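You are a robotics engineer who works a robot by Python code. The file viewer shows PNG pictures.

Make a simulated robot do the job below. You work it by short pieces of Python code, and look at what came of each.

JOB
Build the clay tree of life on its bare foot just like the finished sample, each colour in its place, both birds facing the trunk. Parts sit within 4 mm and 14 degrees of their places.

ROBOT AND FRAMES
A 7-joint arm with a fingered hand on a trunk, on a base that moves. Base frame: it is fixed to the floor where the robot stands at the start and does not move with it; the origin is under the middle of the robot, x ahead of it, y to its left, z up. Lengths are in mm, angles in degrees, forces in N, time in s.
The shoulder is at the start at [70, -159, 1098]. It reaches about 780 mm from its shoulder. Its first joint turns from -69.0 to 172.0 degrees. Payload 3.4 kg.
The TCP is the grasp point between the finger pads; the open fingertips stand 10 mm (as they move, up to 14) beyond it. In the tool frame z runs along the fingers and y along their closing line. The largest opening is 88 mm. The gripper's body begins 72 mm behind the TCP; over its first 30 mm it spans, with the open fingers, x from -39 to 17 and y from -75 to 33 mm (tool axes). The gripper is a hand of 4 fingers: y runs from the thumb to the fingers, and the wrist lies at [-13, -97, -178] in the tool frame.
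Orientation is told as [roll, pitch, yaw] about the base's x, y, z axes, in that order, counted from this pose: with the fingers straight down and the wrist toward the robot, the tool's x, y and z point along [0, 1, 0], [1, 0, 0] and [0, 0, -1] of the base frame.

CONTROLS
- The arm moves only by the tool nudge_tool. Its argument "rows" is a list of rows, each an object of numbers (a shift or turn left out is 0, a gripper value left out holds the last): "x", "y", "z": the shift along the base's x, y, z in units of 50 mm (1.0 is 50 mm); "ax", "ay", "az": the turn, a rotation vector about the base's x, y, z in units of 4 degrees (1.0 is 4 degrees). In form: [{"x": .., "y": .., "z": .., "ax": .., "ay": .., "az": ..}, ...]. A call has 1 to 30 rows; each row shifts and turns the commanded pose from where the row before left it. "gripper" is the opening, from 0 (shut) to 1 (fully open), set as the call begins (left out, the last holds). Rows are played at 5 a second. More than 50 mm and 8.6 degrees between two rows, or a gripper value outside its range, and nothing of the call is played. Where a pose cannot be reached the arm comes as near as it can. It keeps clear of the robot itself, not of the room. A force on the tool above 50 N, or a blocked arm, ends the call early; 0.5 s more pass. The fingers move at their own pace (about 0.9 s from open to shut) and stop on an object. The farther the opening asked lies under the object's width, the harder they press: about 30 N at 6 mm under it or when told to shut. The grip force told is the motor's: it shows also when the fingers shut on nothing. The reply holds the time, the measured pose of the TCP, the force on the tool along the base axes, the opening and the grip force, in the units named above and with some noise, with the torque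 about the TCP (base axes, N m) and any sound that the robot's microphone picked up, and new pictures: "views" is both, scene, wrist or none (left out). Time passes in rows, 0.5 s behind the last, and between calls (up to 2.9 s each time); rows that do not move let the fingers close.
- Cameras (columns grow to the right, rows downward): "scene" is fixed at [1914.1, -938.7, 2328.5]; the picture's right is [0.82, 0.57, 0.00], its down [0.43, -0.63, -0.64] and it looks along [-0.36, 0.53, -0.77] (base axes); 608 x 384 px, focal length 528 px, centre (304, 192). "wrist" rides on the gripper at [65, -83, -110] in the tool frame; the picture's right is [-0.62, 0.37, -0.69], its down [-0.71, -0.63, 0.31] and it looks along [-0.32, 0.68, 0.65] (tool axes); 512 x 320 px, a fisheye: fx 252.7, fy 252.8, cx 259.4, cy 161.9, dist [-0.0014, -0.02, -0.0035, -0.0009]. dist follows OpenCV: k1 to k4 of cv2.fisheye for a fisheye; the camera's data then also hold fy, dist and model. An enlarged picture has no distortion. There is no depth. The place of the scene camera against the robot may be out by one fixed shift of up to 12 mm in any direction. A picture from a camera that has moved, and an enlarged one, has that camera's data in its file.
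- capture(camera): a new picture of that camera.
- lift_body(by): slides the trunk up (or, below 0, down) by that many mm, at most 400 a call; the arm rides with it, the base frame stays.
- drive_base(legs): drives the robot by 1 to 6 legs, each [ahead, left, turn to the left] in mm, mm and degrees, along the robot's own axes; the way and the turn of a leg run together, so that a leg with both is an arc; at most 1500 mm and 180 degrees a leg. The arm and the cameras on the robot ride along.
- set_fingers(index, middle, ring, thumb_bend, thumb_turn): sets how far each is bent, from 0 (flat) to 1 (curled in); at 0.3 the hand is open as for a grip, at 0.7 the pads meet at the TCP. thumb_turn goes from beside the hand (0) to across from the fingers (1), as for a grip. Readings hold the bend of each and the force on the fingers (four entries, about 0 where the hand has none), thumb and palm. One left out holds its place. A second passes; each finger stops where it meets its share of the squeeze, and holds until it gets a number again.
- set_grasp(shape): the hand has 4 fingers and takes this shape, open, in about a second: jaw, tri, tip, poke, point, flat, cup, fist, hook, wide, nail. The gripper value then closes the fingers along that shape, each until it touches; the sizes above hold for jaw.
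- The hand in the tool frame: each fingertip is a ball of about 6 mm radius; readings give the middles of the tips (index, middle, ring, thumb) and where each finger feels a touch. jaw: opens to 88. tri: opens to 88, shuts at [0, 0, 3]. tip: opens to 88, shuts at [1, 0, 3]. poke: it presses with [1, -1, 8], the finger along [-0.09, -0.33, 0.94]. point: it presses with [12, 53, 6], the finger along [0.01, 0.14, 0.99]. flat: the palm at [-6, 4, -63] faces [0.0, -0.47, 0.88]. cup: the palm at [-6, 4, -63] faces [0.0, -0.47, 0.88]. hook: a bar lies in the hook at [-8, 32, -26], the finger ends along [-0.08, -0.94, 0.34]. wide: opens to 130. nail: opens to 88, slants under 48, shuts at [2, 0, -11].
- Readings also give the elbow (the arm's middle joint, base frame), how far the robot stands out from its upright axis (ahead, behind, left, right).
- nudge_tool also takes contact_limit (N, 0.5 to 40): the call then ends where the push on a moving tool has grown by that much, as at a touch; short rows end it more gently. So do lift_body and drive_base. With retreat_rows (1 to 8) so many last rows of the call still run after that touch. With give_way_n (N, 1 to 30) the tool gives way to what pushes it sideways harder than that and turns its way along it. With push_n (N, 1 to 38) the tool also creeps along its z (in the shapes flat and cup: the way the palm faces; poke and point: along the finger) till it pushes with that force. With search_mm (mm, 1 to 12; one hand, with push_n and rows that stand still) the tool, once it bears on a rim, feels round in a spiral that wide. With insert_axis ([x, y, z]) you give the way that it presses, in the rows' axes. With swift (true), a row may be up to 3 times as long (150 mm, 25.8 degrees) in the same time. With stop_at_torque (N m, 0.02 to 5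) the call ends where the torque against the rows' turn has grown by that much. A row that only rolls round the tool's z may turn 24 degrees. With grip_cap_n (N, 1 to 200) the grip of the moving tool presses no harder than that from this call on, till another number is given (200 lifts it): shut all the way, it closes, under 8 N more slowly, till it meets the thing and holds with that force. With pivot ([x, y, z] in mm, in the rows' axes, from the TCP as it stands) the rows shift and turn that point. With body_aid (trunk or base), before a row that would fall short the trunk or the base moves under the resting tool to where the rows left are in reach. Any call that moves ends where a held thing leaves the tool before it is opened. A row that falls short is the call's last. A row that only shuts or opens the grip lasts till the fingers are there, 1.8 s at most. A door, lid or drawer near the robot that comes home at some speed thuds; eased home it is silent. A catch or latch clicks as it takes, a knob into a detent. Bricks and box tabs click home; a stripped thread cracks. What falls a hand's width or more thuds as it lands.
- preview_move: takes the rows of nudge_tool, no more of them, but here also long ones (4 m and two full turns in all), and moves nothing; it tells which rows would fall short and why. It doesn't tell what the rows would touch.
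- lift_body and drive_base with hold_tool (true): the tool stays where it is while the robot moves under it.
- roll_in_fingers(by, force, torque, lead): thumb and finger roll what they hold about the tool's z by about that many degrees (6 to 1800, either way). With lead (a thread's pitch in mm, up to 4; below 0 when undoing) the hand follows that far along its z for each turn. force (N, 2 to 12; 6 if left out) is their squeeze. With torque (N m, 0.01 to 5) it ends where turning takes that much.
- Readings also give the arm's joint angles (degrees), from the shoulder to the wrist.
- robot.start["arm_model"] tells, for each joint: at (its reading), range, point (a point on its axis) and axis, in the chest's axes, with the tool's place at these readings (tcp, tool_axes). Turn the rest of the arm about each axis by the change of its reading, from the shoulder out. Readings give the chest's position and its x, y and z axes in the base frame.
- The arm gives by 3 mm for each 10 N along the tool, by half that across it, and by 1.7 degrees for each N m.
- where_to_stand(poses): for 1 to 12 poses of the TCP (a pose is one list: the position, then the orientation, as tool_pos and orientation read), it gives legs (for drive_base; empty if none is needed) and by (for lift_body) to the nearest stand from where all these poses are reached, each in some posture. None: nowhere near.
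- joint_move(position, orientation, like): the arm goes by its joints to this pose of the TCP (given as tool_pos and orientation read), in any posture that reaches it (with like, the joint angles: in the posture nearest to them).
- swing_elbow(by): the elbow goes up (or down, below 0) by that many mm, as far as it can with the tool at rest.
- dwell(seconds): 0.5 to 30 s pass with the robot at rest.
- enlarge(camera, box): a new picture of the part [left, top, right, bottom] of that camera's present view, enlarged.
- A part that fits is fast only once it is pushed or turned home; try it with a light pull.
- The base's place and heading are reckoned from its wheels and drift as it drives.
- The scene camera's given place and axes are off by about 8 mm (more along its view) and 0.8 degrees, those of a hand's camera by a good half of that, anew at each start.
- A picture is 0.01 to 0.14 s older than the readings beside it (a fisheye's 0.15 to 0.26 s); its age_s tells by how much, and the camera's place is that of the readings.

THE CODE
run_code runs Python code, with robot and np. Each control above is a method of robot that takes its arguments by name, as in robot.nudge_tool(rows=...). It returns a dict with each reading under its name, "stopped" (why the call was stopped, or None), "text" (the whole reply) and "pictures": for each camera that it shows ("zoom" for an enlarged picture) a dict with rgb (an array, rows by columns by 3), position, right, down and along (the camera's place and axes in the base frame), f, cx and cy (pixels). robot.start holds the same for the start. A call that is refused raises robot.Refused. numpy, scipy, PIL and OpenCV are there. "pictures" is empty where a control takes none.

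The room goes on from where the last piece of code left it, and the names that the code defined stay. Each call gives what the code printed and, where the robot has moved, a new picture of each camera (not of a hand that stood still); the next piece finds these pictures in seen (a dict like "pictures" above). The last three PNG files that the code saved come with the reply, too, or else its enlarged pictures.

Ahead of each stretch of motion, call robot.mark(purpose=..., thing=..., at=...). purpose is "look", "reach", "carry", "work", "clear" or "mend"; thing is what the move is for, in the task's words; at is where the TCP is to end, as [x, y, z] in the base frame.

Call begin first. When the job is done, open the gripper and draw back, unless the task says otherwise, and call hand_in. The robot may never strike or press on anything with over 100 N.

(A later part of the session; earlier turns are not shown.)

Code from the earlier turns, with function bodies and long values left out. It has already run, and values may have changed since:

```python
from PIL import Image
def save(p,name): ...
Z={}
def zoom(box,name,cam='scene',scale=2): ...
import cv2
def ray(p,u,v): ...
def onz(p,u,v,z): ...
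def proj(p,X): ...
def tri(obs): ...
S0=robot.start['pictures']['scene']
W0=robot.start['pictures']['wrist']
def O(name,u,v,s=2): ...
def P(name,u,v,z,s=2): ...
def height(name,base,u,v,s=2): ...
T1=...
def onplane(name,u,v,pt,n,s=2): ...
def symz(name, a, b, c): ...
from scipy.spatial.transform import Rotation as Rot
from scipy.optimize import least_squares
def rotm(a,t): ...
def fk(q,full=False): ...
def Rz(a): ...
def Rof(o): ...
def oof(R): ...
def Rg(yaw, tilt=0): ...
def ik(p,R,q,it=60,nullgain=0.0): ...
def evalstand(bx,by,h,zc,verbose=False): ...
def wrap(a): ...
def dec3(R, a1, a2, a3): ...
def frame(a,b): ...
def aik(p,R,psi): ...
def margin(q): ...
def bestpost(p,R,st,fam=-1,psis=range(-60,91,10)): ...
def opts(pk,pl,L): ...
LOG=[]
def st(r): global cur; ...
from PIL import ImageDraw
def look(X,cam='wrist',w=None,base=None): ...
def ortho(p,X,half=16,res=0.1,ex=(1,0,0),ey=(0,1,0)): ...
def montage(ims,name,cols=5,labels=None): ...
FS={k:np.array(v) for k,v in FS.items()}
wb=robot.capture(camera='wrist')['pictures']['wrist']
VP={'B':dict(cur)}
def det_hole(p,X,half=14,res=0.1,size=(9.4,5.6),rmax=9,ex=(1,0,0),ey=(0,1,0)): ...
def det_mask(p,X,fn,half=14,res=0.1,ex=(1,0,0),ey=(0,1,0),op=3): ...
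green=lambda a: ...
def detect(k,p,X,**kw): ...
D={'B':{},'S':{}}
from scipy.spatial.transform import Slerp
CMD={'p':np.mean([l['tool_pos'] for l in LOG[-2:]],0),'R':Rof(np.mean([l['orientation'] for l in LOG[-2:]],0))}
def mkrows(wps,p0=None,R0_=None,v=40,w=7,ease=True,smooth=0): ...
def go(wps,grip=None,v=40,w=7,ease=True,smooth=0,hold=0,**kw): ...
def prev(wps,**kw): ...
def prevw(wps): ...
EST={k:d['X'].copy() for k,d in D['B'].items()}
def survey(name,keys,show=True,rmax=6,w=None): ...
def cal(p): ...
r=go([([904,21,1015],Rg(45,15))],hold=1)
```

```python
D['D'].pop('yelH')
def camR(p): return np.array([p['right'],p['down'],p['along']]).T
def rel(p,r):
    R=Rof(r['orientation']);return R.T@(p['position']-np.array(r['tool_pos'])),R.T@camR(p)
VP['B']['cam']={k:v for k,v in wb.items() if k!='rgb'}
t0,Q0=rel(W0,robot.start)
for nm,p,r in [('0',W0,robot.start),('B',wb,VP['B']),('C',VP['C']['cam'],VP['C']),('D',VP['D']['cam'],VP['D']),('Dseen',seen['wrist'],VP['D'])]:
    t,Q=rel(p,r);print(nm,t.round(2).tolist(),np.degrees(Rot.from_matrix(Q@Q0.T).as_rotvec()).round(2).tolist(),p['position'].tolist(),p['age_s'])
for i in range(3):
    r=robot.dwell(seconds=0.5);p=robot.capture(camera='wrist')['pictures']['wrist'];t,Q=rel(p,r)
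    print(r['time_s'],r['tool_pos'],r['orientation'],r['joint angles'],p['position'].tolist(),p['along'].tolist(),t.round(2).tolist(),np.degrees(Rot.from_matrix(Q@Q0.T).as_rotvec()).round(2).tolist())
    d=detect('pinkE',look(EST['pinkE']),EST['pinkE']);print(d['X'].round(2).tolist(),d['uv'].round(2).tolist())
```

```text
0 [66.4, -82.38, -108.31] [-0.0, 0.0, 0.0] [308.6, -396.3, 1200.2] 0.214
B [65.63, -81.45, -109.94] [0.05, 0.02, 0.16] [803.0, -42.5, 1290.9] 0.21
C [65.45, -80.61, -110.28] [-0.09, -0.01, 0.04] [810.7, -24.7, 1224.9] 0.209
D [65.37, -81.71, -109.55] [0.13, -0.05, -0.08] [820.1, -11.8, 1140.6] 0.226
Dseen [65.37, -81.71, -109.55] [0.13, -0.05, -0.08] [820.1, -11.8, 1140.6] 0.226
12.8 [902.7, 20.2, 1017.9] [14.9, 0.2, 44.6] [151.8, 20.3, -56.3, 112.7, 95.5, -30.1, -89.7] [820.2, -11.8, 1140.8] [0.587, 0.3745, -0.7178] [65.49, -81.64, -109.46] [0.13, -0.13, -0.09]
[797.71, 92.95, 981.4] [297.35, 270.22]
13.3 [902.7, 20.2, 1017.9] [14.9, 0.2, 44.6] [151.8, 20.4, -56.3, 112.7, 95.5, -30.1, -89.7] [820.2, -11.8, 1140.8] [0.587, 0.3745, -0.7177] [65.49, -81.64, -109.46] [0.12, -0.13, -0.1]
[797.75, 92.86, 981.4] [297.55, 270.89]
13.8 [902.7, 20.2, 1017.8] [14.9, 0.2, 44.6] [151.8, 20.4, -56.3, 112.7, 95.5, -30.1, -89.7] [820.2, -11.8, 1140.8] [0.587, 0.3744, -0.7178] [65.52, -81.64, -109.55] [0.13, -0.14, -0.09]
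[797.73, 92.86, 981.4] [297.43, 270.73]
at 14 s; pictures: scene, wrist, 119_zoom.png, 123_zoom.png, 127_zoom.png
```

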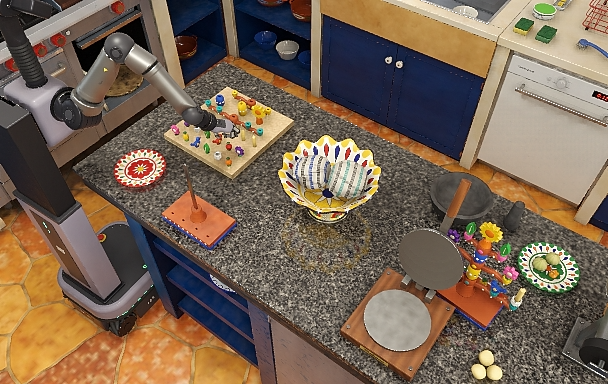

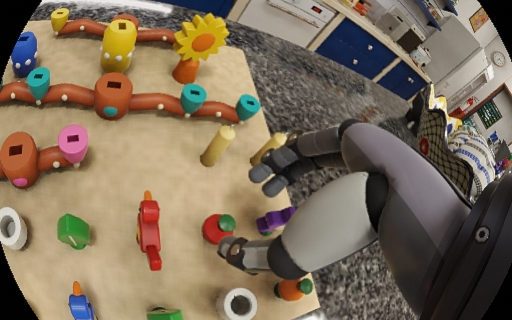

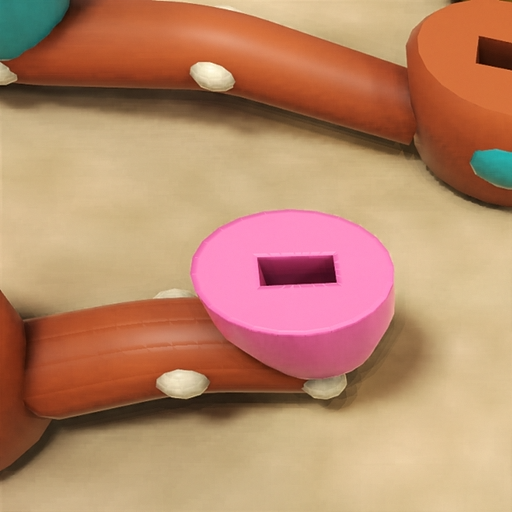

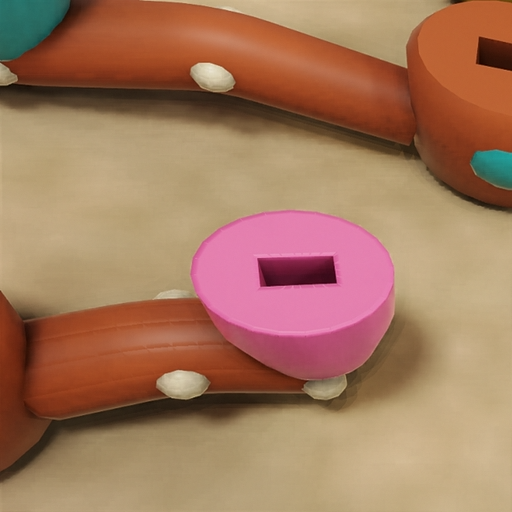

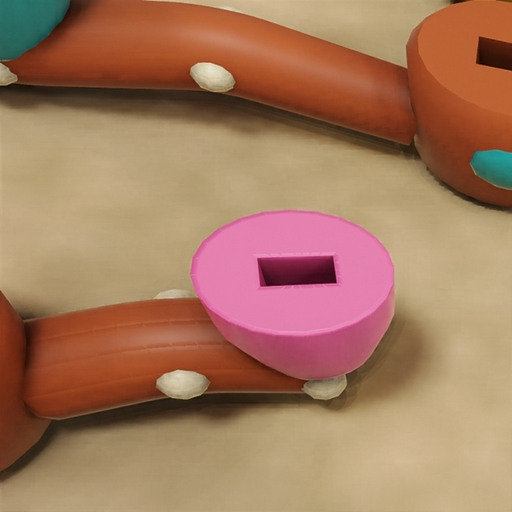

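```python
cur=r
survey('D',[k for k in EST if k not in('yelH',)],show=False);D['D'].pop('yelH',None)
T_NOM=np.array([65.5,-81.7,-109.6]);Q_NOM=Q0@np.eye(3)
Q_NOM=Rot.from_matrix(np.array([rel(VP[n]['cam'],VP[n])[1] for n in 'BCD']+[Q0])).mean().as_matrix()
def apply(p,m):
    R=camR(p);q=dict(p);q['position']=np.array(p['position'])+R@m[:3];U,_,Vt=np.linalg.svd(R);R2=U@Vt@Rot.from_rotvec(np.radians(m[3:6])).as_matrix()
    q['right'],q['down'],q['along']=R2.T;return q
VSIG={'C':(1.2,0.3)}
GROUPS=[['tealWW','tealW','tealE','tealEE','yelW','yelE','pinkW','pinkE'],['tealH','yelH','pinkH'],['h1','h2','h3','h4']]
MOUNT=np.zeros(6);SCN=np.zeros(6);VOFF={}
def bundle(views,extra=None,verbose=True,sv=(0.1,0.02)):
    global MOUNT,SCN
    ks=sorted({k for v in views for k in D[v] if not(v=='S' and k.startswith('fr'))});ix={k:i for i,k in enumerate(ks)};wv=[v for v in views if v!='S']
    X0=np.array([EST.get(k,FS.get(k,np.zeros(3))+[0,-18,15]) for k in ks])
    rays={v:[(ix[k],camR(d['p']).T@ray(d['p'],*d['uv'])[1]) for k,d in D[v].items() if not(v=='S' and k.startswith('fr'))] for v in views}
    cams={v:next(iter(D[v].values()))['p'] for v in views}
    def res(x,det=False):
        m=x[:6];s=x[6:12];off=x[12:12+6*len(wv)].reshape(-1,6);X=x[12+6*len(wv):].reshape(-1,3);out=[m[:3]/3,m[3:]/0.4,s[:3]/12,s[3:]/0.8];dd={}
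        for v in views:
            c=apply(cams[v],s) if v=='S' else apply(apply(cams[v],m),off[wv.index(v)])
            R=camR(c);I=[i for i,_ in rays[v]];d=np.array([R@a for _,a in rays[v]]);E=X[I]-c['position'];e=E-d*(E*d).sum(1)[:,None]
            out.append(e.ravel()/(0.15 if v=='S' else 0.08));dd[v]=np.linalg.norm(e,axis=1)
        for i,v in enumerate(wv):
            a,b=VSIG.get(v,sv);out+= [off[i,:3]/a,off[i,3:]/b]
        for g in GROUPS:
            z=np.array([X[ix[k],2] for k in g if k in ix])
            if len(z)>1: out.append((z-z.mean())/0.15)
        out.append((X-X0).ravel()/30)
        if extra: out.append(extra(m,X,ix))
        if det:return dd
        return np.concatenate(out)
    s=least_squares(res,np.r_[MOUNT,SCN,np.zeros(6*len(wv)),X0.ravel()],loss='soft_l1',f_scale=2);x=s.x
    cov=np.linalg.inv(s.jac.T@s.jac);MOUNT=x[:6];SCN=x[6:12]
    for i,v in enumerate(wv):VOFF[v]=x[12+6*i:18+6*i]
    X=x[12+6*len(wv):].reshape(-1,3);sd=np.sqrt(np.diag(cov))
    for k in ks:EST[k]=X[ix[k]]
    if verbose:
        print('mount',MOUNT.round(2).tolist(),'sd',sd[:6].round(2).tolist());print('scene',SCN.round(2).tolist())
        for v,e in res(x,True).items():print(v,'rms %.2f max %.2f'%(np.sqrt((e**2).mean()),e.max()),VOFF.get(v,np.zeros(1)).round(2).tolist())
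        for k in ks:print(k,EST[k],sd[12+6*len(wv)+3*ix[k]:][:3].round(1))
bundle(['B','C','D','S'])
def cal(p): return apply(p,MOUNT) if np.linalg.norm(np.array(p['position'])-S0['position'])>1 else apply(p,SCN)
def toolpose(p):
    U,_,Vt=np.linalg.svd(camR(p));R=U@Vt@Q_NOM.T;return np.array(p['position'])-R@T_NOM,R
print('cam in tool',T_NOM+Q_NOM@MOUNT[:3])
b=robot.capture(camera='wrist')['pictures']['wrist'];tp,TR=toolpose(b);print(tp,oof(TR))
p=look(tp+TR@[0,0,3],base=b,w=130);im=Image.fromarray(p['rgb']).resize((1024,1024),Image.LANCZOS);d=ImageDraw.Draw(im);pc=cal(p)
def circ(d,pc,X,r,s=2,col=(255,255,0)):
    n=X-pc['position'];n/=np.linalg.norm(n);a=np.cross(n,[0.1,0.2,1]);a/=np.linalg.norm(a);b=np.cross(n,a);t=np.linspace(0,2*np.pi,40)
    uv=(proj(pc,X+r*(np.outer(np.cos(t),a)+np.outer(np.sin(t),b)))+0.5)*s-0.5;d.line([tuple(x) for x in uv],fill=col,width=1)
for t in cur['fingertips']: circ(d,pc,tp+TR@np.array(t),6)
im.save('tips.png')
```

```text
taken  [820.2, -11.8, 1140.8]
tealW [-0.5  0.1  0. ] -4.6 [9.  5.3]
tealH [-0.7 -0.4  0. ] -4.3 [12.7  7.7]
yelW [-0.4 -1.   0. ] -3.7 [8.9 5.1]
pinkH [-0.9  0.6  0. ] 6.9 [12.8  7.8]
pinkE [-0.8  0.7  0. ] 6.9 [9.1 5.4]
beadB [-1.3  1.3  0. ] -5.1 [12.9  7.9]
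beadY [-1.   0.8  0. ] 98.4 [12.7  7.8]
frR [-1.5  0.6  0. ] -1.4 [13.3 13. ]
frO [-1.8  1.2  0. ] -22.3 [13.4 13.2]
tealE [-1.   0.1  0. ] -4.4 [9.1 5.3]
tealEE [-1.2  0.1  0. ] -3.7 [9.1 5.3]
mount [1.25, 1.19, 1.34, 0.43, -0.41, -0.34] sd [1.42, 0.73, 2.44, 0.15, 0.12, 0.22]
scene [-16.21, 12.12, -23.23, 0.15, 0.08, 0.76]
B rms 0.04 max 0.08 [-0.0, 0.0, 0.01, 0.0, -0.0, -0.01]
C rms 0.04 max 0.06 [-0.39, 0.55, 0.43, -0.02, -0.13, -0.19]
D rms 0.04 max 0.06 [0.01, -0.0, -0.02, -0.0, -0.0, 0.01]
S rms 0.10 max 0.13 [0.0]
beadB [716.4 201.8 989.9] [0.9 1.3 2.7]
beadY [ 826.6  205.3 1002.7] [0.9 1.1 2.7]
frO [956.  -40.4 982.9] [0.8 1.  2.7]
frP [690.9  34.5 981.7] [10.2  6.8 27.4]
frR [905.4  22.9 980.7] [0.6 0.9 2.8]
frY [739.8 -27.6 987.4] [0.7 1.1 3. ]
h1 [ 942.3 -319.8  957.5] [ 8.5  5.6 11.8]
h2 [ 992.  -322.2  957.5] [ 8.1  5.7 11.8]
h3 [1051.8 -325.1  957.5] [ 7.6  5.7 11.8]
h4 [1101.5 -327.6  957.5] [ 7.2  5.8 11.8]
pinkE [798.1  91.5 981.9] [0.6 1.  2.7]
pinkH [748.5  85.  977.9] [0.5 1.1 2.7]
pinkW [698.9  78.5 981.9] [0.5 1.2 2.7]
tealE [902.8 144.2 981.9] [0.8 1.  2.7]
tealEE [962.7 140.1 981.9] [0.8 1.1 2.7]
tealH [828.  149.4 977.9] [0.7 1.  2.7]
tealW [753.3 154.4 981.9] [0.7 1.2 2.7]
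tealWW [693.6 158.4 981.9] [0.7 1.4 2.7]
yelE [918.2 252.9 981.9] [1.2 1.1 2.7]
yelH [830.3 258.  977.8] [1.1 1.1 2.7]
yelW [742.7 262.8 981.9] [1.1 1.4 2.7]
cam in tool [  63.4  -81.1 -109.2]
[ 902.7   20.2 1017.7] [14.8  0.3 44.7]
at 14 s; pictures: tips.png
```

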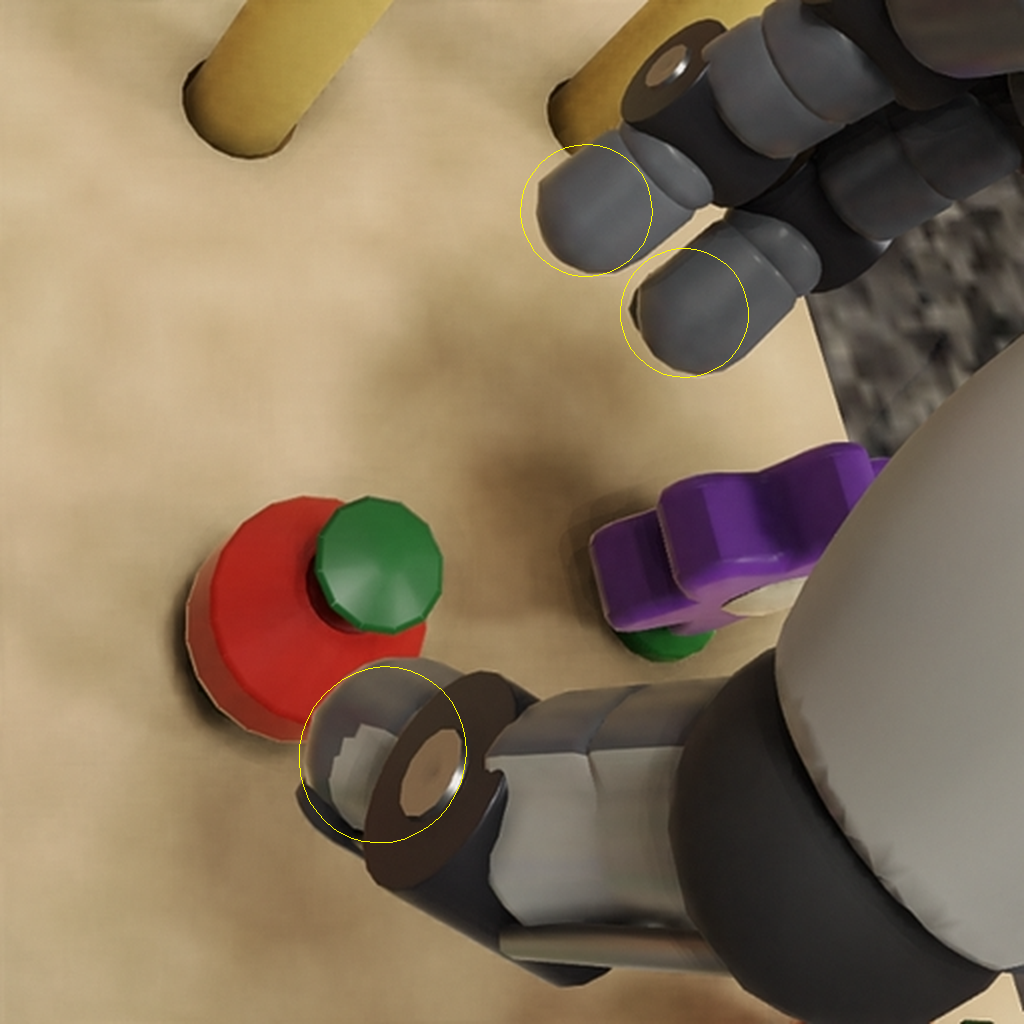

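```python
def ring(d,pc,c,r,s=2,col=(255,255,0),ax=None):
    t=np.linspace(0,2*np.pi,60);a,b=np.array([1.,0,0]),np.array([0,1.,0])
    if ax is not None: a=np.cross([0,1,0],ax);a/=np.linalg.norm(a);b=np.cross(ax,a)
    uv=(proj(pc,np.array(c)+r*(np.outer(np.cos(t),a)+np.outer(np.sin(t),b)))+0.5)*s-0.5;d.line([tuple(x) for x in uv],fill=col,width=1)
def sideview(p,c,z0,z1,half=22,res=0.1,az=None,grid=True):
    pc=cal(p);n=pc['position'][:2]-np.array(c[:2]);n/=np.linalg.norm(n)
    ex=np.array([-n[1],n[0],0]) if az is None else np.array([np.cos(np.radians(az)),np.sin(np.radians(az)),0])
    u=np.arange(-half,half,res);z=np.arange(z1,z0,-res)
    G=np.array([c[0],c[1],0])+u[None,:,None]*ex+z[:,None,None]*np.array([0,0,1.]);uv=proj(pc,G).astype(np.float32)
    im=Image.fromarray(cv2.remap(p['rgb'],uv[...,0],uv[...,1],cv2.INTER_CUBIC));d=ImageDraw.Draw(im)
    if grid:
        for zz in range(int(np.ceil(z0/5)*5),int(z1),5):
            y=(z1-zz)/res;d.line([(0,y),(12,y)],fill=(0,255,255));d.text((14,y-5),str(zz),fill=(0,255,255),stroke_width=1,stroke_fill=(0,0,0))
            for uu in range(-20,21,5): x=(uu+half)/res;d.line([(x-2,y),(x+2,y)],fill=(0,255,255));d.line([(x,y-2),(x,y+2)],fill=(0,255,255))
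    return np.array(im)
pD=look(EST['frR']-[0,0,15],w=70)
montage([sideview(p,EST[k],935,995) for p,k in [(Z['t1'],'frR'),(pD,'frR'),(Z['t1'],'frO'),(Z['t1'],'frY')]],'m',4)
def Oc(name,u,v,s=2):
    p,a,b=O(name,u,v,s);return cal(p),a,b
p=look([996,-75,950],w=80);Z['tc']=p;Image.fromarray(p['rgb']).resize((1024,1024),Image.LANCZOS).save('tc.png')
```

```text
at 14 s; pictures: m.png, tc.png
```

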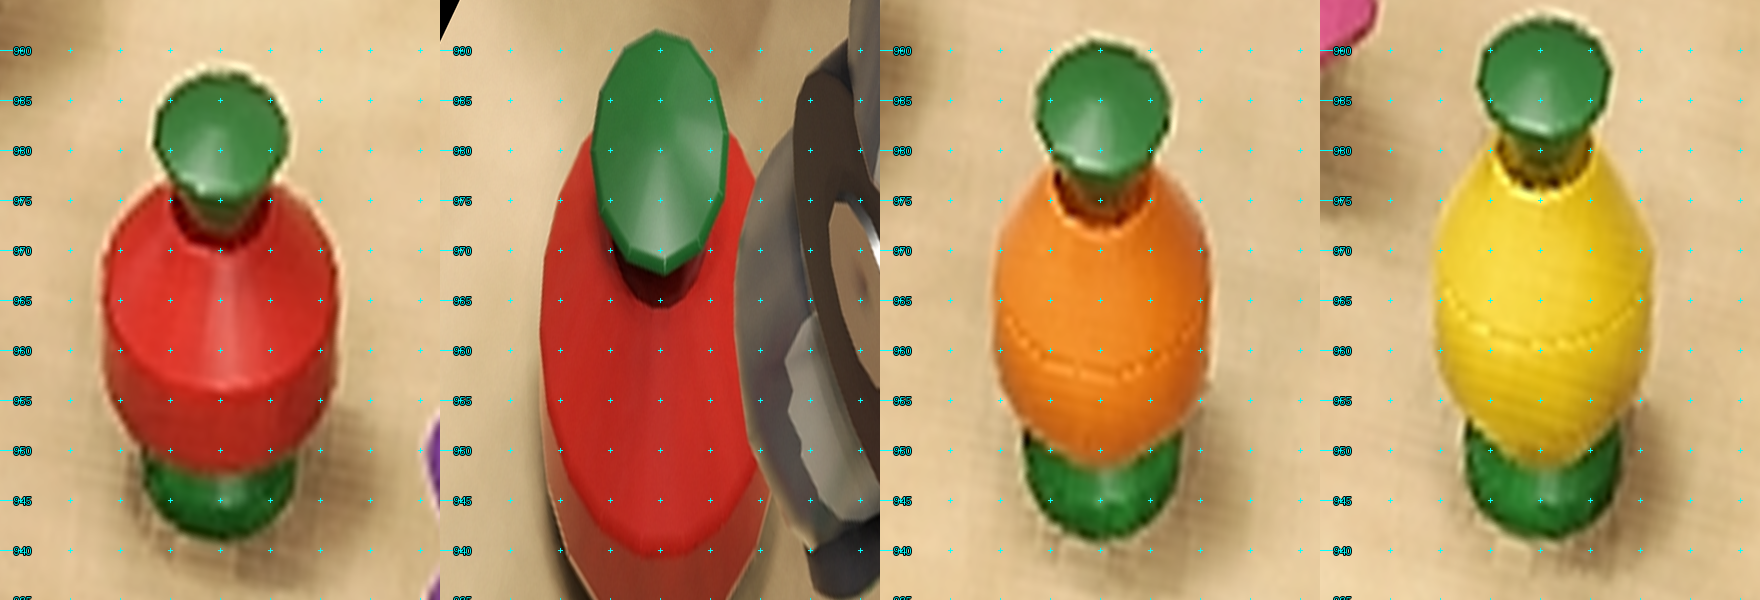

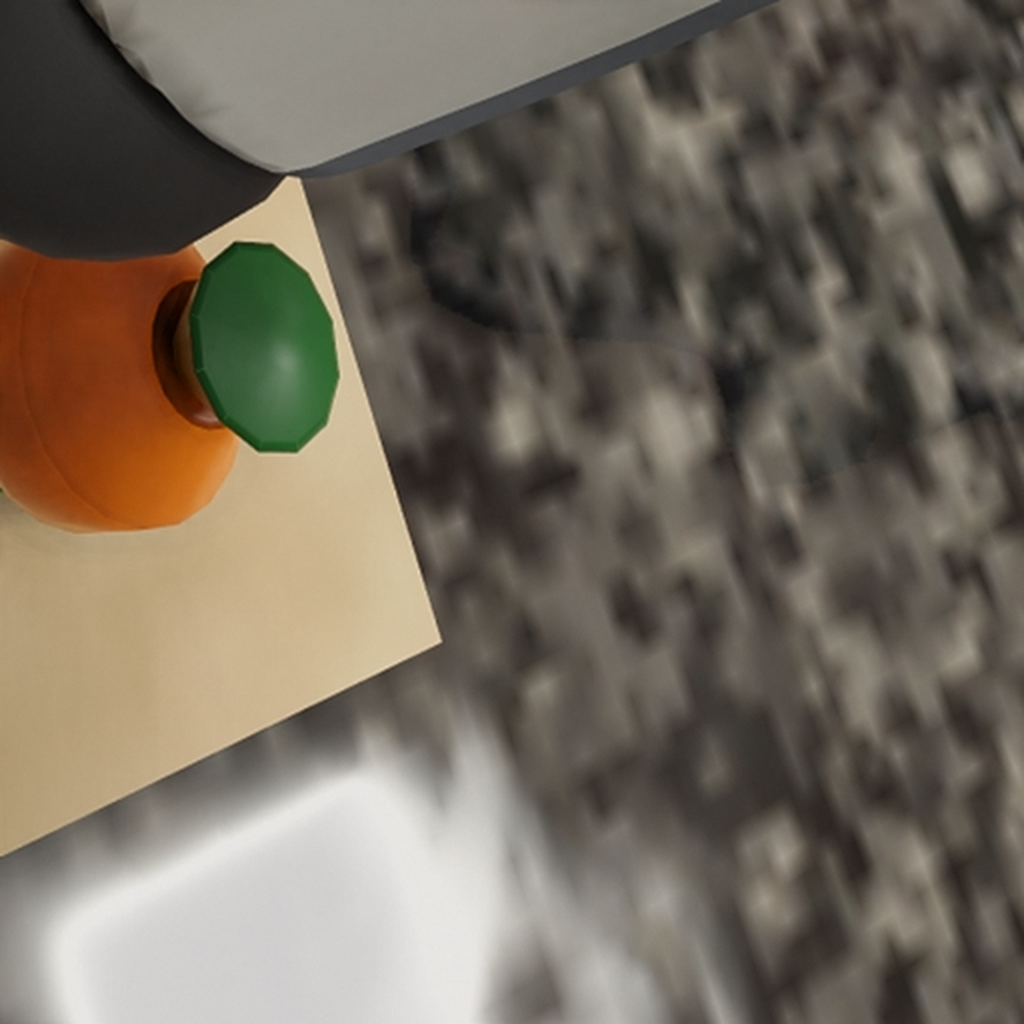

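```python
print('tray corner',tri([Oc('tc',441,641),Oc('f1',866,120)]))
p=look(tp+TR@[0,0,-30],cam='scene',w=60,base=cal(S0));Z['hD']=p
im=Image.fromarray(p['rgb']).resize((1216,768),Image.LANCZOS);d=ImageDraw.Draw(im)
for t in cur['fingertips']: circ(d,cal(p),tp+TR@np.array(t),6)
im.save('hD.png')
tB,RB=toolpose(wb)
def intool(name,u,v,t,R,x):
    p,a,b=Oc(name,u,v);o,dd=ray(p,a,b);o=R.T@(o-t);dd=R.T@dd;return o+dd*(x-o[0])/dd[0]
for nm,uv,x in [('ringtip',(783,555),-21.7),('ringDIP',(815,580),-31),('ringPIP',(850,545),-28),('ringMCP',(835,465),-32),('thumbtip',(668,705),0),('thumbIP',(683,650),-8),('thumbMCP',(672,572),0)]: print(nm,intool('handB',*uv,tB,RB,x))
p=look(tp+TR@[-10,15,-40],w=150);Z['fw']=p;im=Image.fromarray(p['rgb']).resize((1024,1024),Image.LANCZOS);im.save('fw.png')
```

```text
tray corner (array([993.9, -72.2, 948.8]), [0.44, 0.44])
ringtip [-21.7  -5.4 -41.1]
ringDIP [-31.   -1.1 -31.5]
ringPIP [-28.   21.3 -30.7]
ringMCP [-32.   15.8 -70.6]
thumbtip [  0.  -50.9   4.5]
thumbIP [ -8.  -46.6 -20.9]
thumbMCP [  0.  -37.8 -45.5]
at 14 s; pictures: hD.png, fw.png
```

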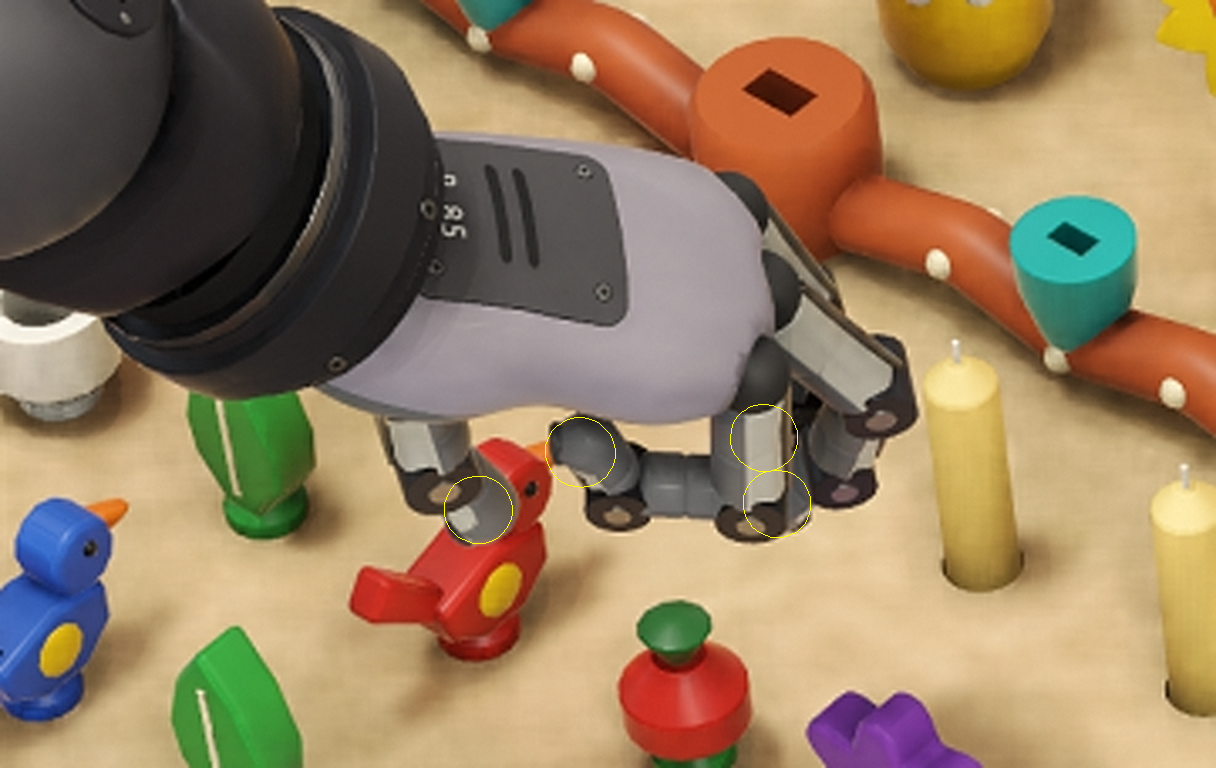

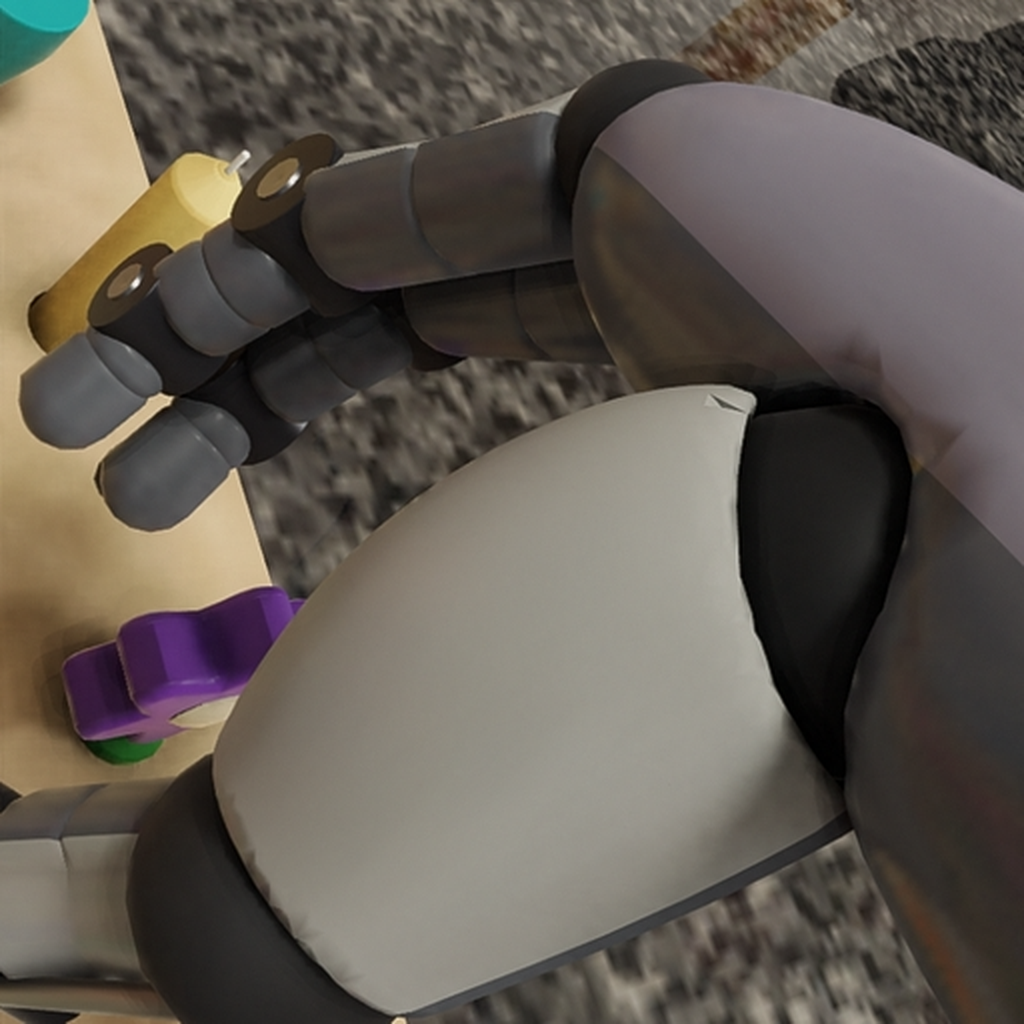

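```python
for nm,pic,uv,x in [('ringDIP','hD',(617,516),-30),('ringPIP','hD',(752,527),-34),('ringMCP','hD',(765,372),-30),('midPIP','hD',(880,420),-17),('midDIP','hD',(843,495),-14),('midMCP','hD',(775,290),-10),('thIP','hD',(437,494),-7),
 ('idxPIP','fw',(281,180),15.5),('idxDIP','fw',(125,284),14),('idxMCP','fw',(635,135),9),('thMCP','fw',(220,850),0),('thCMC','fw',(830,600),0),('palmtop','hD',(600,130),5),('flange','hD',(380,200),-12)]: print(nm,intool(pic,*uv,tp,TR,x))
# positions of the other tray parts from the calibrated scene picture (collar centres)
ZT=948.5
def Pc(name,u,v,z,s=2): return onz(*Oc(name,u,v,s),z)
for k,uv in T1.items(): print(k,Pc('t1',*uv,ZT+2))
print('sun',Pc('t2',890,472,ZT+1))
```

```text
ringDIP [-30.   -2.2 -37.6]
ringPIP [-34.   20.6 -34.6]
ringMCP [-30.   26.6 -77.1]
midPIP [-17.   45.4 -36.5]
midDIP [-14.   37.4  -8.9]
midMCP [-10.   30.5 -71.2]
thIP [ -7.  -33.1 -15.9]
idxPIP [ 15.5  35.5 -31.5]
idxDIP [ 14.   31.5 -10.3]
idxMCP [  9.   27.4 -66.8]
thMCP [  0.  -31.3 -39. ]
thCMC [  0.  -18.2 -79.4]
palmtop [   5.     5.  -104.2]
flange [ -12.   -32.8 -117.2]
fl_pink [689.3 -27.3 950.5]
fr_purple [692.9  32.7 950.5]
fr_yellow [742.2 -29.8 950.5]
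cup1 [745.3  28.6 950.5]
bird_blue [796.9 -32.7 950.5]
leaf1 [800.1  26.8 950.5]
leaf2 [850.2 -36.1 950.5]
bird_red [854.4  23.4 950.5]
cup2 [903.1 -40.  950.5]
fr_red [908.1  20.3 950.5]
fr_orange [958.2 -42.6 950.5]
fl_purple [961.4  16.9 950.5]
cand1 [920.   89.8 950.5]
cand2 [974.6  86.9 950.5]
hub_pink [747.7  84.8 950.5]
hub_teal [827.6 148.9 950.5]
sun [909.7 204.  949.5]
at 14 s; pictures: none, as the robot has not moved
```

```python
def lathe(prof,n=16):
    prof=np.array(prof,float);zs=np.arange(prof[0,0],prof[-1,0]+.1,2.);rs=np.interp(zs,prof[:,0],prof[:,1]);t=np.linspace(0,2*np.pi,n,endpoint=False)
    pts=[[r*np.cos(a),r*np.sin(a),z] for z,r in zip(zs,rs) for a in t]+[[f*rs[-1]*np.cos(a),f*rs[-1]*np.sin(a),prof[-1,0]] for f in(0,.5,1) for a in t]
    return np.array(pts)
def plate(fn,xr,zr,th):
    g=np.array([[x,0,z] for x in np.arange(xr[0],xr[1]+.1,2.) for z in np.arange(zr[0],zr[1]+.1,2.) if fn(x,z)])
    return np.vstack([g+[0,s*th/2,0] for s in(-1,0,1)])
def tier(cups):
    pts=[lathe([(0,16),(14,18),(29.5,16)],24)]
    for c in cups:
        for s in(-1,1):pts.append(lathe([(4,6),(20,11.5),(33.5,12)])+[s*c,0,0])
    xs=np.arange(-max(cups),max(cups),3.);pts.append(np.array([[x,7*np.cos(a),13+(11*np.sin(a))] for x in xs for a in np.linspace(0,2*np.pi,8,endpoint=False)]))
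    return np.vstack(pts)
collar=lathe([(0,7.5),(4,7.5)])
SHAPE=dict(fruit=lathe([(0,7.5),(5,7),(10,12),(22,12),(30,7),(40,7)]),cup=lathe([(0,7.5),(5,7.5),(6,12.5),(26,12.5)]),cand=lathe([(0,6),(48,6),(54,1)]),
 leaf=np.vstack([collar,plate(lambda x,z:(x/12)**2+((z-25)/23)**2<1,(-12,12),(2,48),11)]),flower=np.vstack([collar,plate(lambda x,z:np.hypot(x,z-27)<19,(-19,19),(8,46),11)]),
 bird=np.vstack([collar,plate(lambda x,z:(np.hypot(x-5,z-35)<9.5)or(5<x<22 and 31<z<39)or(-14<x<14 and 5<z<28)or(-30<x<0 and 14<z<30),(-30,22),(4,46),13)]),
 sun=np.vstack([lathe([(0,15),(26,11),(36,5)]),plate(lambda x,z:np.hypot(x,z-60)<28,(-28,28),(32,88),12)]),
 beadY=lathe([(0,13),(14,17),(28,18.5),(42,17),(55,13)],24),beadB=lathe([(0,13),(10,17),(21,18.5),(32,17),(42,13)],24),teal=tier([75,135]),yel=tier([88]),pink=tier([50]))
OBJ={} # name:(shape,xyz,yaw)
for k,sh,xy,a in [('flP','flower',(687,-25),-4),('frP','fruit',(690.8,34.8),0),('frY','fruit',(739.8,-27.6),0),('cup1','cup',(743,31),0),('birdB','bird',(794.6,-30.4),86),('leaf1','leaf',(797.8,29),-4),('leaf2','leaf',(848,-33.8),-4),('birdR','bird',(852,25.7),86),('cup2','cup',(900.8,-37.7),0),('frR','fruit',(905.4,22.9),0),('frO','fruit',(956,-40.4),0),('flV','flower',(959,19.2),-4),('cand1','cand',(918,91),0),('cand2','cand',(972.5,88),0),
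  ('pink','pink',(748.5,85),7.4),('teal','teal',(828,149.4),-3.9),('yel','yel',(830.3,258),-3.3),('beadY','beadY',(826.6,205.3),98),('beadB','beadB',(716.4,201.8),-5),('sun','sun',(908,205),-4)]:
    OBJ[k]=(sh,np.array([*xy,ZT]),a)
FOOT=dict(c=np.array([1024.,-284.7,957.]),a=-2.7)
SHAPE['foot']=np.vstack([lathe([(0,28),(12,22),(47,17)],24),np.array([[sx*6,sy*3.5,z] for z in np.arange(47,255,2.) for sx in(-1,0,1) for sy in(-1,1)]),np.array([[x,y,0] for x in np.arange(-108,109,6.) for y in np.arange(-62,63,6.)])])
OBJ['foot']=('foot',FOOT['c'],FOOT['a'])
SHAPE['tray']=np.array([[x,y,0] for x in np.arange(-173,174,6.) for y in np.arange(-180,181,6.)]);OBJ['tray']=('tray',np.array([832,113,ZT]),-3.5)
SHAPE['bowl']=lathe([(0,70),(50,50),(110,140),(190,175)],60);OBJ['bowl']=('bowl',np.array([1355,0,925.]),0)
def handcaps(op):
    h=op/2+6;k=(op-40)/48;C=[]
    for x0,x1 in[(7,9),(-7,-10)]:
        pts=[(x0,h,2.5),(x0*1.1,h+9.5-9*k,-9.5-3.5*k),((x0+x1)/2,41+7*k+0*h,-32-3*k),(x1,28,-69)];C+=[(pts[0],pts[1],6.5),(pts[1],pts[2],8),(pts[2],pts[3],9)]
    C+=[((-29,22,-72),(-27,19,-32),8.5),((-27,19,-32),(-24,-3,-35),8),((-24,-3,-35),(-21,-7,-45),7)]
    pts=[(0,-h-.5,2),(0,-h-7+8*k,-14-4*k),(0,-31-7*k,-39-5*k),(0,-20,-79)];C+=[(pts[0],pts[1],7),(pts[1],pts[2],9),(pts[2],pts[3],14)]
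    for x in(-24,-10,4):C+=[((x,20,-76),(x,-45,-112),15)]
    C+=[((-12,-58,-126),(-12,-97,-178),45),((65,-83,-110),(70,-95,-122),24),((65,-88,-116),(20,-75,-140),12)]
    return C
def clear(p,R,op,skip=(),detail=False,only=None):
    out={};C=handcaps(op)
    for k,(sh,c,a) in OBJ.items():
        if k in skip or (only and k not in only):continue
        X=(SHAPE[sh]@Rz(a).T+c-p)@R;best=1e9
        if np.linalg.norm(X,axis=1).min()>300:continue
        for A,B,r in C:
            A=np.array(A,float);d=np.array(B)-A;t=np.clip((X-A)@d/(d@d),0,1);best=min(best,np.linalg.norm(X-A-t[:,None]*d,axis=1).min()-r)
        out[k]=best
    k=min(out,key=out.get)
    return {a:round(b,1) for a,b in sorted(out.items(),key=lambda x:x[1])[:4]} if detail else (round(out[k],1),k)
def tcp_for(X,R,inhand=(0,0,2.3)): return np.array(X,float)-R@np.array(inhand,float)
for lean in(-10,0,15):
    print(lean,[(y,clear(tcp_for([905.4,22.9,963.5],Rg(y,lean)),Rg(y,lean),36,['frR','tray'])) for y in(30,45,55,65,80)])
```

```text
-10 [(30, (np.float64(2.4), 'flV')), (45, (np.float64(10.0), 'flV')), (55, (np.float64(10.4), 'flV')), (65, (np.float64(11.9), 'cand1')), (80, (np.float64(9.4), 'cup2'))]
0 [(30, (np.float64(0.3), 'flV')), (45, (np.float64(3.9), 'flV')), (55, (np.float64(3.9), 'flV')), (65, (np.float64(4.5), 'flV')), (80, (np.float64(8.7), 'cup2'))]
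15 [(30, (np.float64(-4.6), 'flV')), (45, (np.float64(-4.7), 'flV')), (55, (np.float64(-6.2), 'flV')), (65, (np.float64(-6.7), 'flV')), (80, (np.float64(-2.0), 'flV'))]
at 14 s; pictures: none, as the robot has not moved
```

```python
def here():
    global WB
    WB=robot.capture(camera='wrist')['pictures']['wrist'];p,R=toolpose(WB);CMD['p']=p;CMD['R']=R;return p,R
def go(wps,grip=None,v=40,w=7,ease=True,smooth=0,hold=0,**kw):
    here();rows,pe,Re=mkrows(wps,v=v,w=w,ease=ease,smooth=smooth);rows+=[dict(x=0.0)]*hold
    if grip is not None: kw['gripper']=grip
    for i in range(0,len(rows),30):
        r=st(robot.nudge_tool(rows=rows[i:i+30],**kw))
        if r['stopped']:break
    p,R=here();print('   rows',len(rows),'exact',p.round(2).tolist(),'aim-exact',np.round(pe-p,2).tolist(),np.degrees(Rot.from_matrix(Re@R.T).as_rotvec()).round(2).tolist())
    return r
Rf=Rg(50,-10);G=tcp_for([905.4,22.9,963.5],Rf)
print(clear(tcp_for([942,-320,972],Rf),Rf,36,detail=True),clear(tcp_for([942,-320,972],Rg(-40,-10)),Rg(-40,-10),36,detail=True))
robot.mark(purpose='reach',thing='red fruit',at=G.round().tolist())
r=go([(G+[0,0,32],Rf),(G,Rf)],grip=0.41,v=16,hold=2,contact_limit=6)
p=look(G,w=110);Image.fromarray(p['rgb']).resize((1024,1024),Image.LANCZOS).save('a.png')
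```

```text
{'foot': np.float64(7.2), 'tray': np.float64(203.2), 'frO': np.float64(221.2), 'cup2': np.float64(229.5)} {'foot': np.float64(7.5), 'frO': np.float64(148.7), 'tray': np.float64(153.2), 'cup2': np.float64(154.2)}
stop: None | t 16.6 pos [905.6, 22.7, 964.3] ori [-9.9, -0.2, 50.1] F [0.3, -0.4, -0.1] open 34.9 grip 0.0
   q [129.5, 6.8, -51.9, 113.7, 124.2, -25.2, -113.7] elbow [619.6, -60.1, 1352.3] base [404.1, -348.1, 89.5] chest [403.4, -348.7, 1188.0]
   rows 9 exact [904.61, 23.5, 964.62] aim-exact [0.48, -0.34, 1.14] [-0.18, 0.08, -0.15]
at 17 s; pictures: scene, wrist, a.png
```

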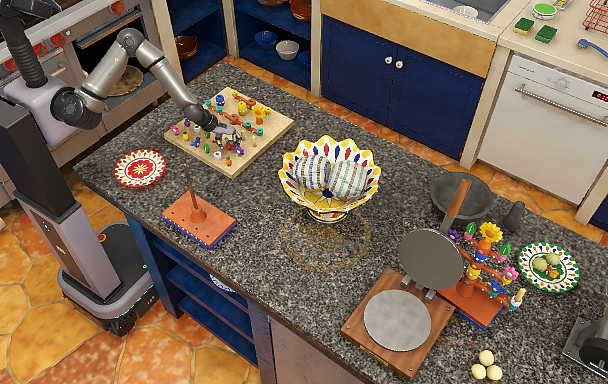

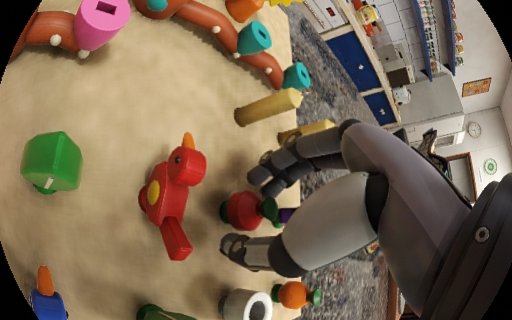

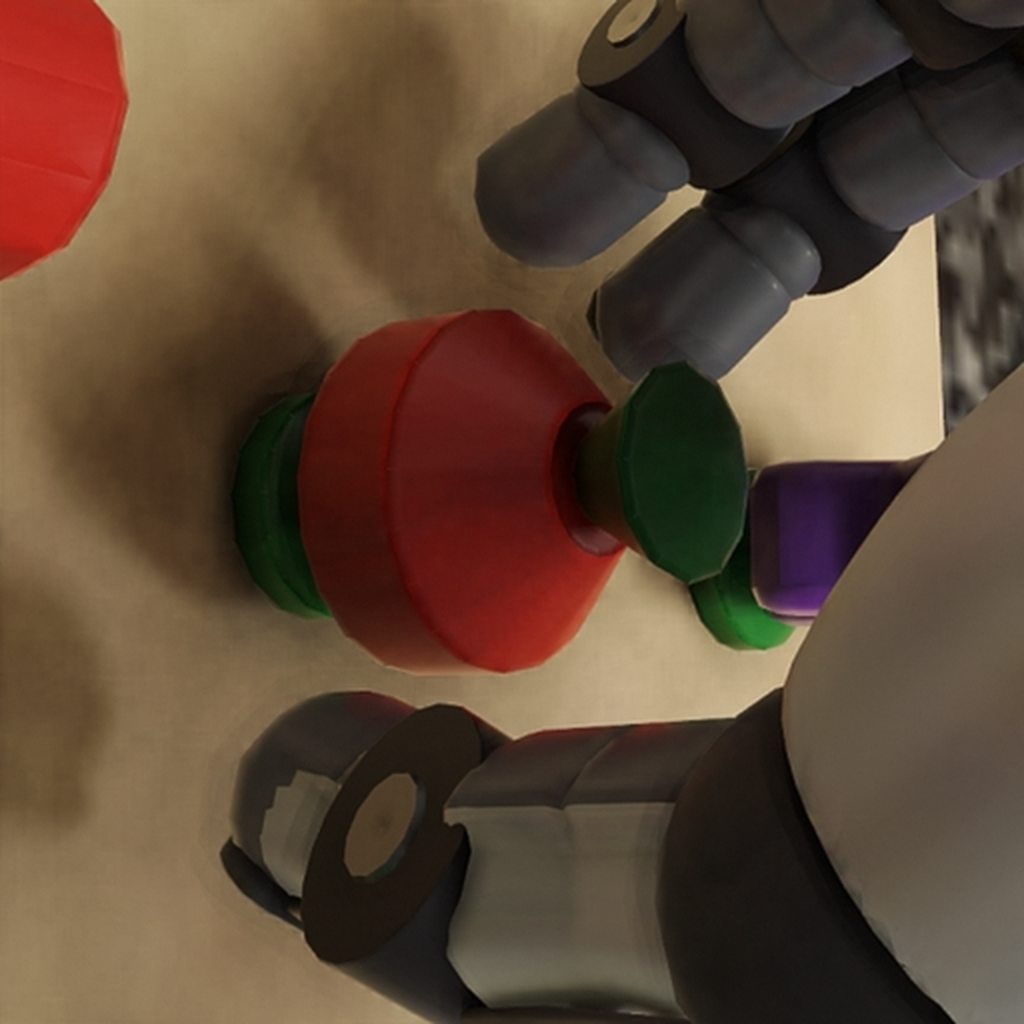

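```python
survey('E',['pinkE','tealE','tealEE','frR','frO','tealH'])
```

```text
taken  [788.0, 14.0, 1061.0]
pinkE [-1.6  0.4  0. ] 7.6 [9.  5.3]
tealE [-2.4 -0.7  0. ] -4.4 [9.  5.2]
tealEE [-3.2 -0.9  0. ] -3.8 [9.  5.2]
frR [-0.8 -1.4  0. ] 127.0 [20.5 12.5]
frO [-1.9  0.3  0. ] -21.0 [15.  13.7]
at 17 s; pictures: m.png
```

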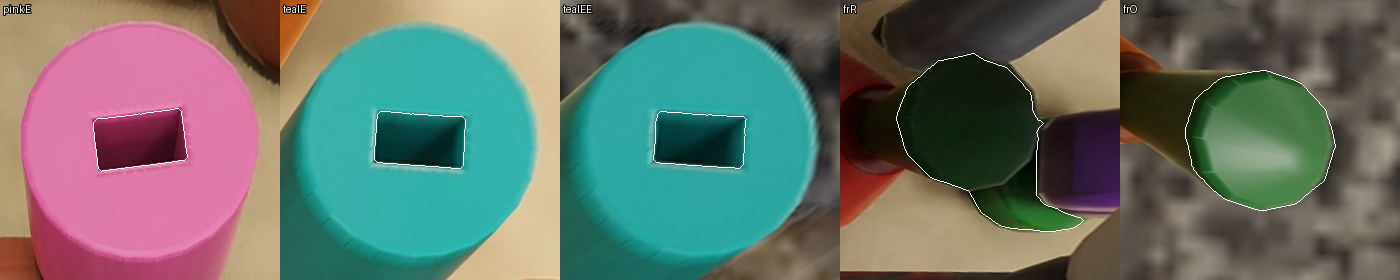

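```python
D['E'].pop('frR');D['E'].pop('frO')
bundle(['B','C','D','E','S'])
print('cam in tool',T_NOM+Q_NOM@MOUNT[:3])
b=robot.capture(camera='wrist')['pictures']['wrist'];tp,TR=toolpose(b)
p=look(tp+TR@[0,0,3],base=b,w=130);im=Image.fromarray(p['rgb']).resize((1024,1024),Image.LANCZOS);d=ImageDraw.Draw(im);pc=cal(p)
for t in cur['fingertips']: circ(d,pc,tp+TR@np.array(t),6)
c=EST['frR'];ring(d,pc,c,6.6)
for z,rr in[(c[2]-13.7,12),(c[2]-22.5,11.5),(c[2]-32.3,7.5)]:ring(d,pc,[c[0],c[1],z],rr,col=(0,255,255))
im.save('tips.png');print('fruit in tool',TR.T@(c-[0,0,17.5]-tp),cur['fingertips'])
```

```text
mount [-0.64, 1.47, 4.6, 0.13, -0.26, 0.08] sd [0.41, 0.45, 0.55, 0.1, 0.07, 0.14]
scene [-29.23, 18.67, -23.83, 0.22, 0.45, 1.21]
B rms 0.04 max 0.07 [-0.02, 0.01, -0.02, -0.01, -0.01, 0.01]
C rms 0.05 max 0.08 [-0.46, 0.53, 0.39, -0.02, -0.12, -0.17]
D rms 0.05 max 0.13 [-0.06, 0.08, -0.06, -0.01, -0.0, 0.0]
E rms 0.13 max 0.19 [0.08, -0.09, 0.09, 0.02, 0.01, -0.01]
S rms 0.10 max 0.13 [0.0]
beadB [718.2 204.6 986.3] [0.6 0.6 0.7]
beadY [828.7 207.  999. ] [0.6 0.6 0.6]
frO [955.6 -40.2 979.4] [0.5 0.5 0.7]
frP [692.4  36.4 981.7] [10.1  6.9 27.4]
frR [905.5  23.4 977.5] [0.5 0.4 0.9]
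frY [739.6 -25.4 984. ] [0.5 0.5 1.4]
h1 [ 941.7 -321.7  956.9] [ 8.3  5.6 11.7]
h2 [ 991.3 -324.6  956.9] [ 7.9  5.6 11.7]
h3 [1051.  -328.1  956.9] [ 7.4  5.6 11.7]
h4 [1100.7 -331.   956.9] [ 7.   5.6 11.7]
pinkE [798.9  93.3 978.1] [0.4 0.5 0.6]
pinkH [749.3  87.3 974.2] [0.4 0.5 0.6]
pinkW [699.5  81.3 978.1] [0.4 0.6 0.6]
tealE [904.3 145.  978.1] [0.5 0.6 0.6]
tealEE [964.2 140.3 978.1] [0.5 0.7 0.6]
tealH [829.5 150.9 974.1] [0.5 0.5 0.6]
tealW [754.7 156.8 978.2] [0.5 0.5 0.6]
tealWW [694.8 161.5 978.2] [0.5 0.6 0.6]
yelE [920.8 253.8 978.1] [0.7 0.7 0.6]
yelH [832.8 259.8 974.1] [0.7 0.6 0.6]
yelW [745.1 265.6 978.2] [0.7 0.6 0.6]
cam in tool [  63.3  -79.7 -105.7]
fruit in tool [0.1 0.5 4.7] [[7.3, 24.0, 3.1], [-5.9, 24.9, 1.5], [-21.3, -6.8, -45.8], [-1.2, -24.2, 2.1]]
at 17 s; pictures: tips.png
```

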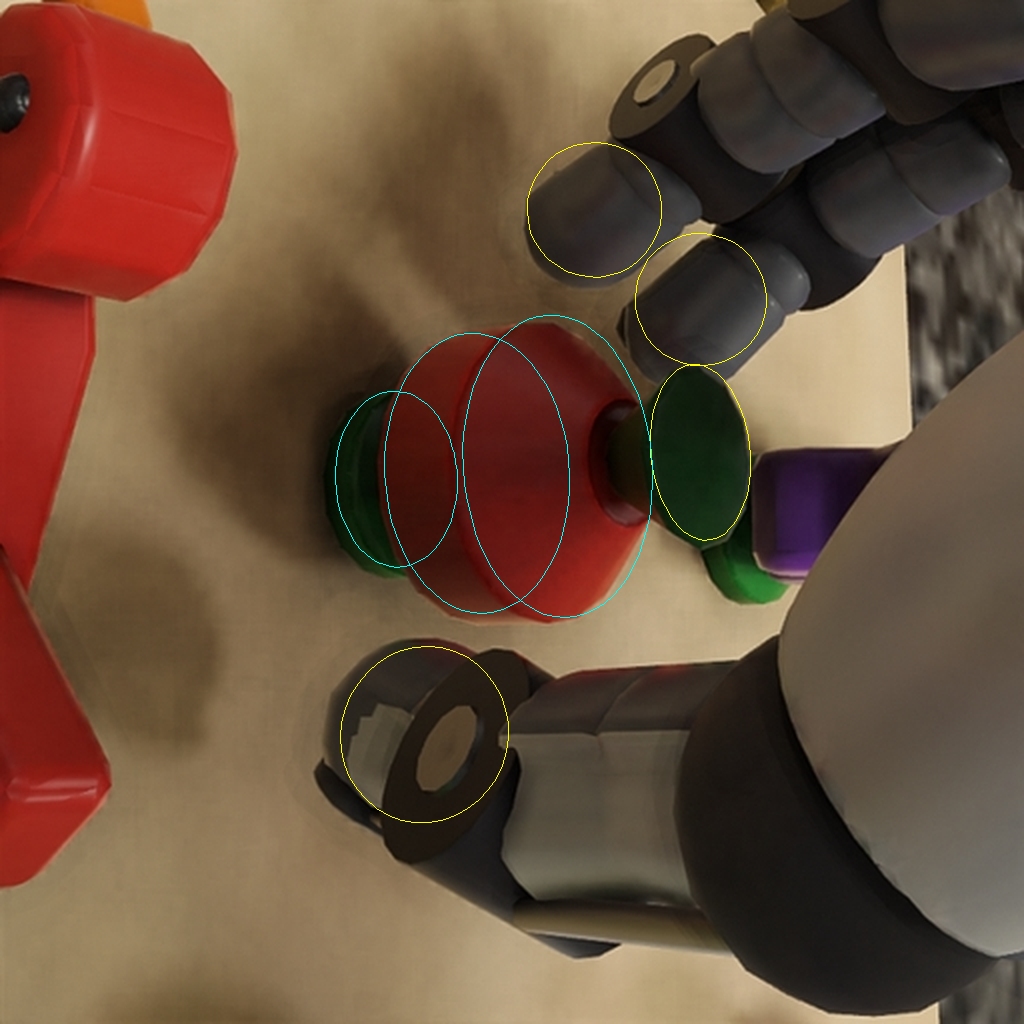

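```python
def show(X=None,w=110,name='a',cam='wrist',marks=None,s=2):
    tp,TR=toolpose(robot.capture(camera='wrist')['pictures']['wrist'])
    if X is None:X=tp+TR@[0,0,12]
    b=robot.capture(camera=cam)['pictures'][cam]
    p=look(X,cam=cam,w=w,base=cal(b));Z[name]=p
    im=Image.fromarray(p['rgb']);im=im.resize((im.width*s,im.height*s),Image.LANCZOS)
    if marks: marks(ImageDraw.Draw(im),cal(p))
    im.save(name+'.png');return p
ZT=945.0
for k in OBJ:
    if k not in('bowl','foot'):OBJ[k][1][2]=ZT
r=go([(tp+[0.3,0.2,-1.7],TR)],grip=0.0,grip_cap_n=8,hold=4)
print(r['fingertips'],r['finger forces'],r['torque']);print(r['text'][-400:])
show();
```

```text
stop: None | t 18.1 pos [906.9, 22.4, 963.7] ori [-9.9, -0.2, 50.1] F [1.3, 0.2, -1.1] open 17.3 grip 5.7
   q [129.1, 7.0, -51.9, 113.4, 124.6, -25.3, -113.8] elbow [619.8, -58.8, 1346.3] base [404.1, -348.1, 89.5] chest [403.3, -348.8, 1188.0]
   rows 5 exact [906.11, 23.55, 963.01] aim-exact [-1.2, 0.15, -0.09] [-0.01, -0.01, 0.03]
[[8.7, 13.5, 3.8], [-6.8, 12.8, 3.2], [-21.3, -6.2, -48.0], [-0.1, -17.8, 1.6]] [3.2, 2.0, 0.0, 0.0, 5.4, 0.0] [0.0, 0.02, -0.01]
t angles: [129.1, 7.0, -51.9, 113.4, 124.6, -25.3, -113.8]
elbow: [619.8, -58.8, 1346.3]
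joints allow a turn about the tool's z of: [280.0, -160.0]
trunk travel left (down, up): [-810.0, 30.0]
robot x, y, heading: [404.1, -348.1, 89.5]
stands out: [421.0, 245.0, 249.0, 537.0]
chest position: [403.3, -348.8, 1188.0]
chest axes: [[0.0096, 1.0, -0.0005], [-1.0, 0.0096, 0.0014], [0.0014, 0.0005, 1.0]]
at 18 s; pictures: scene, wrist, a.png
```

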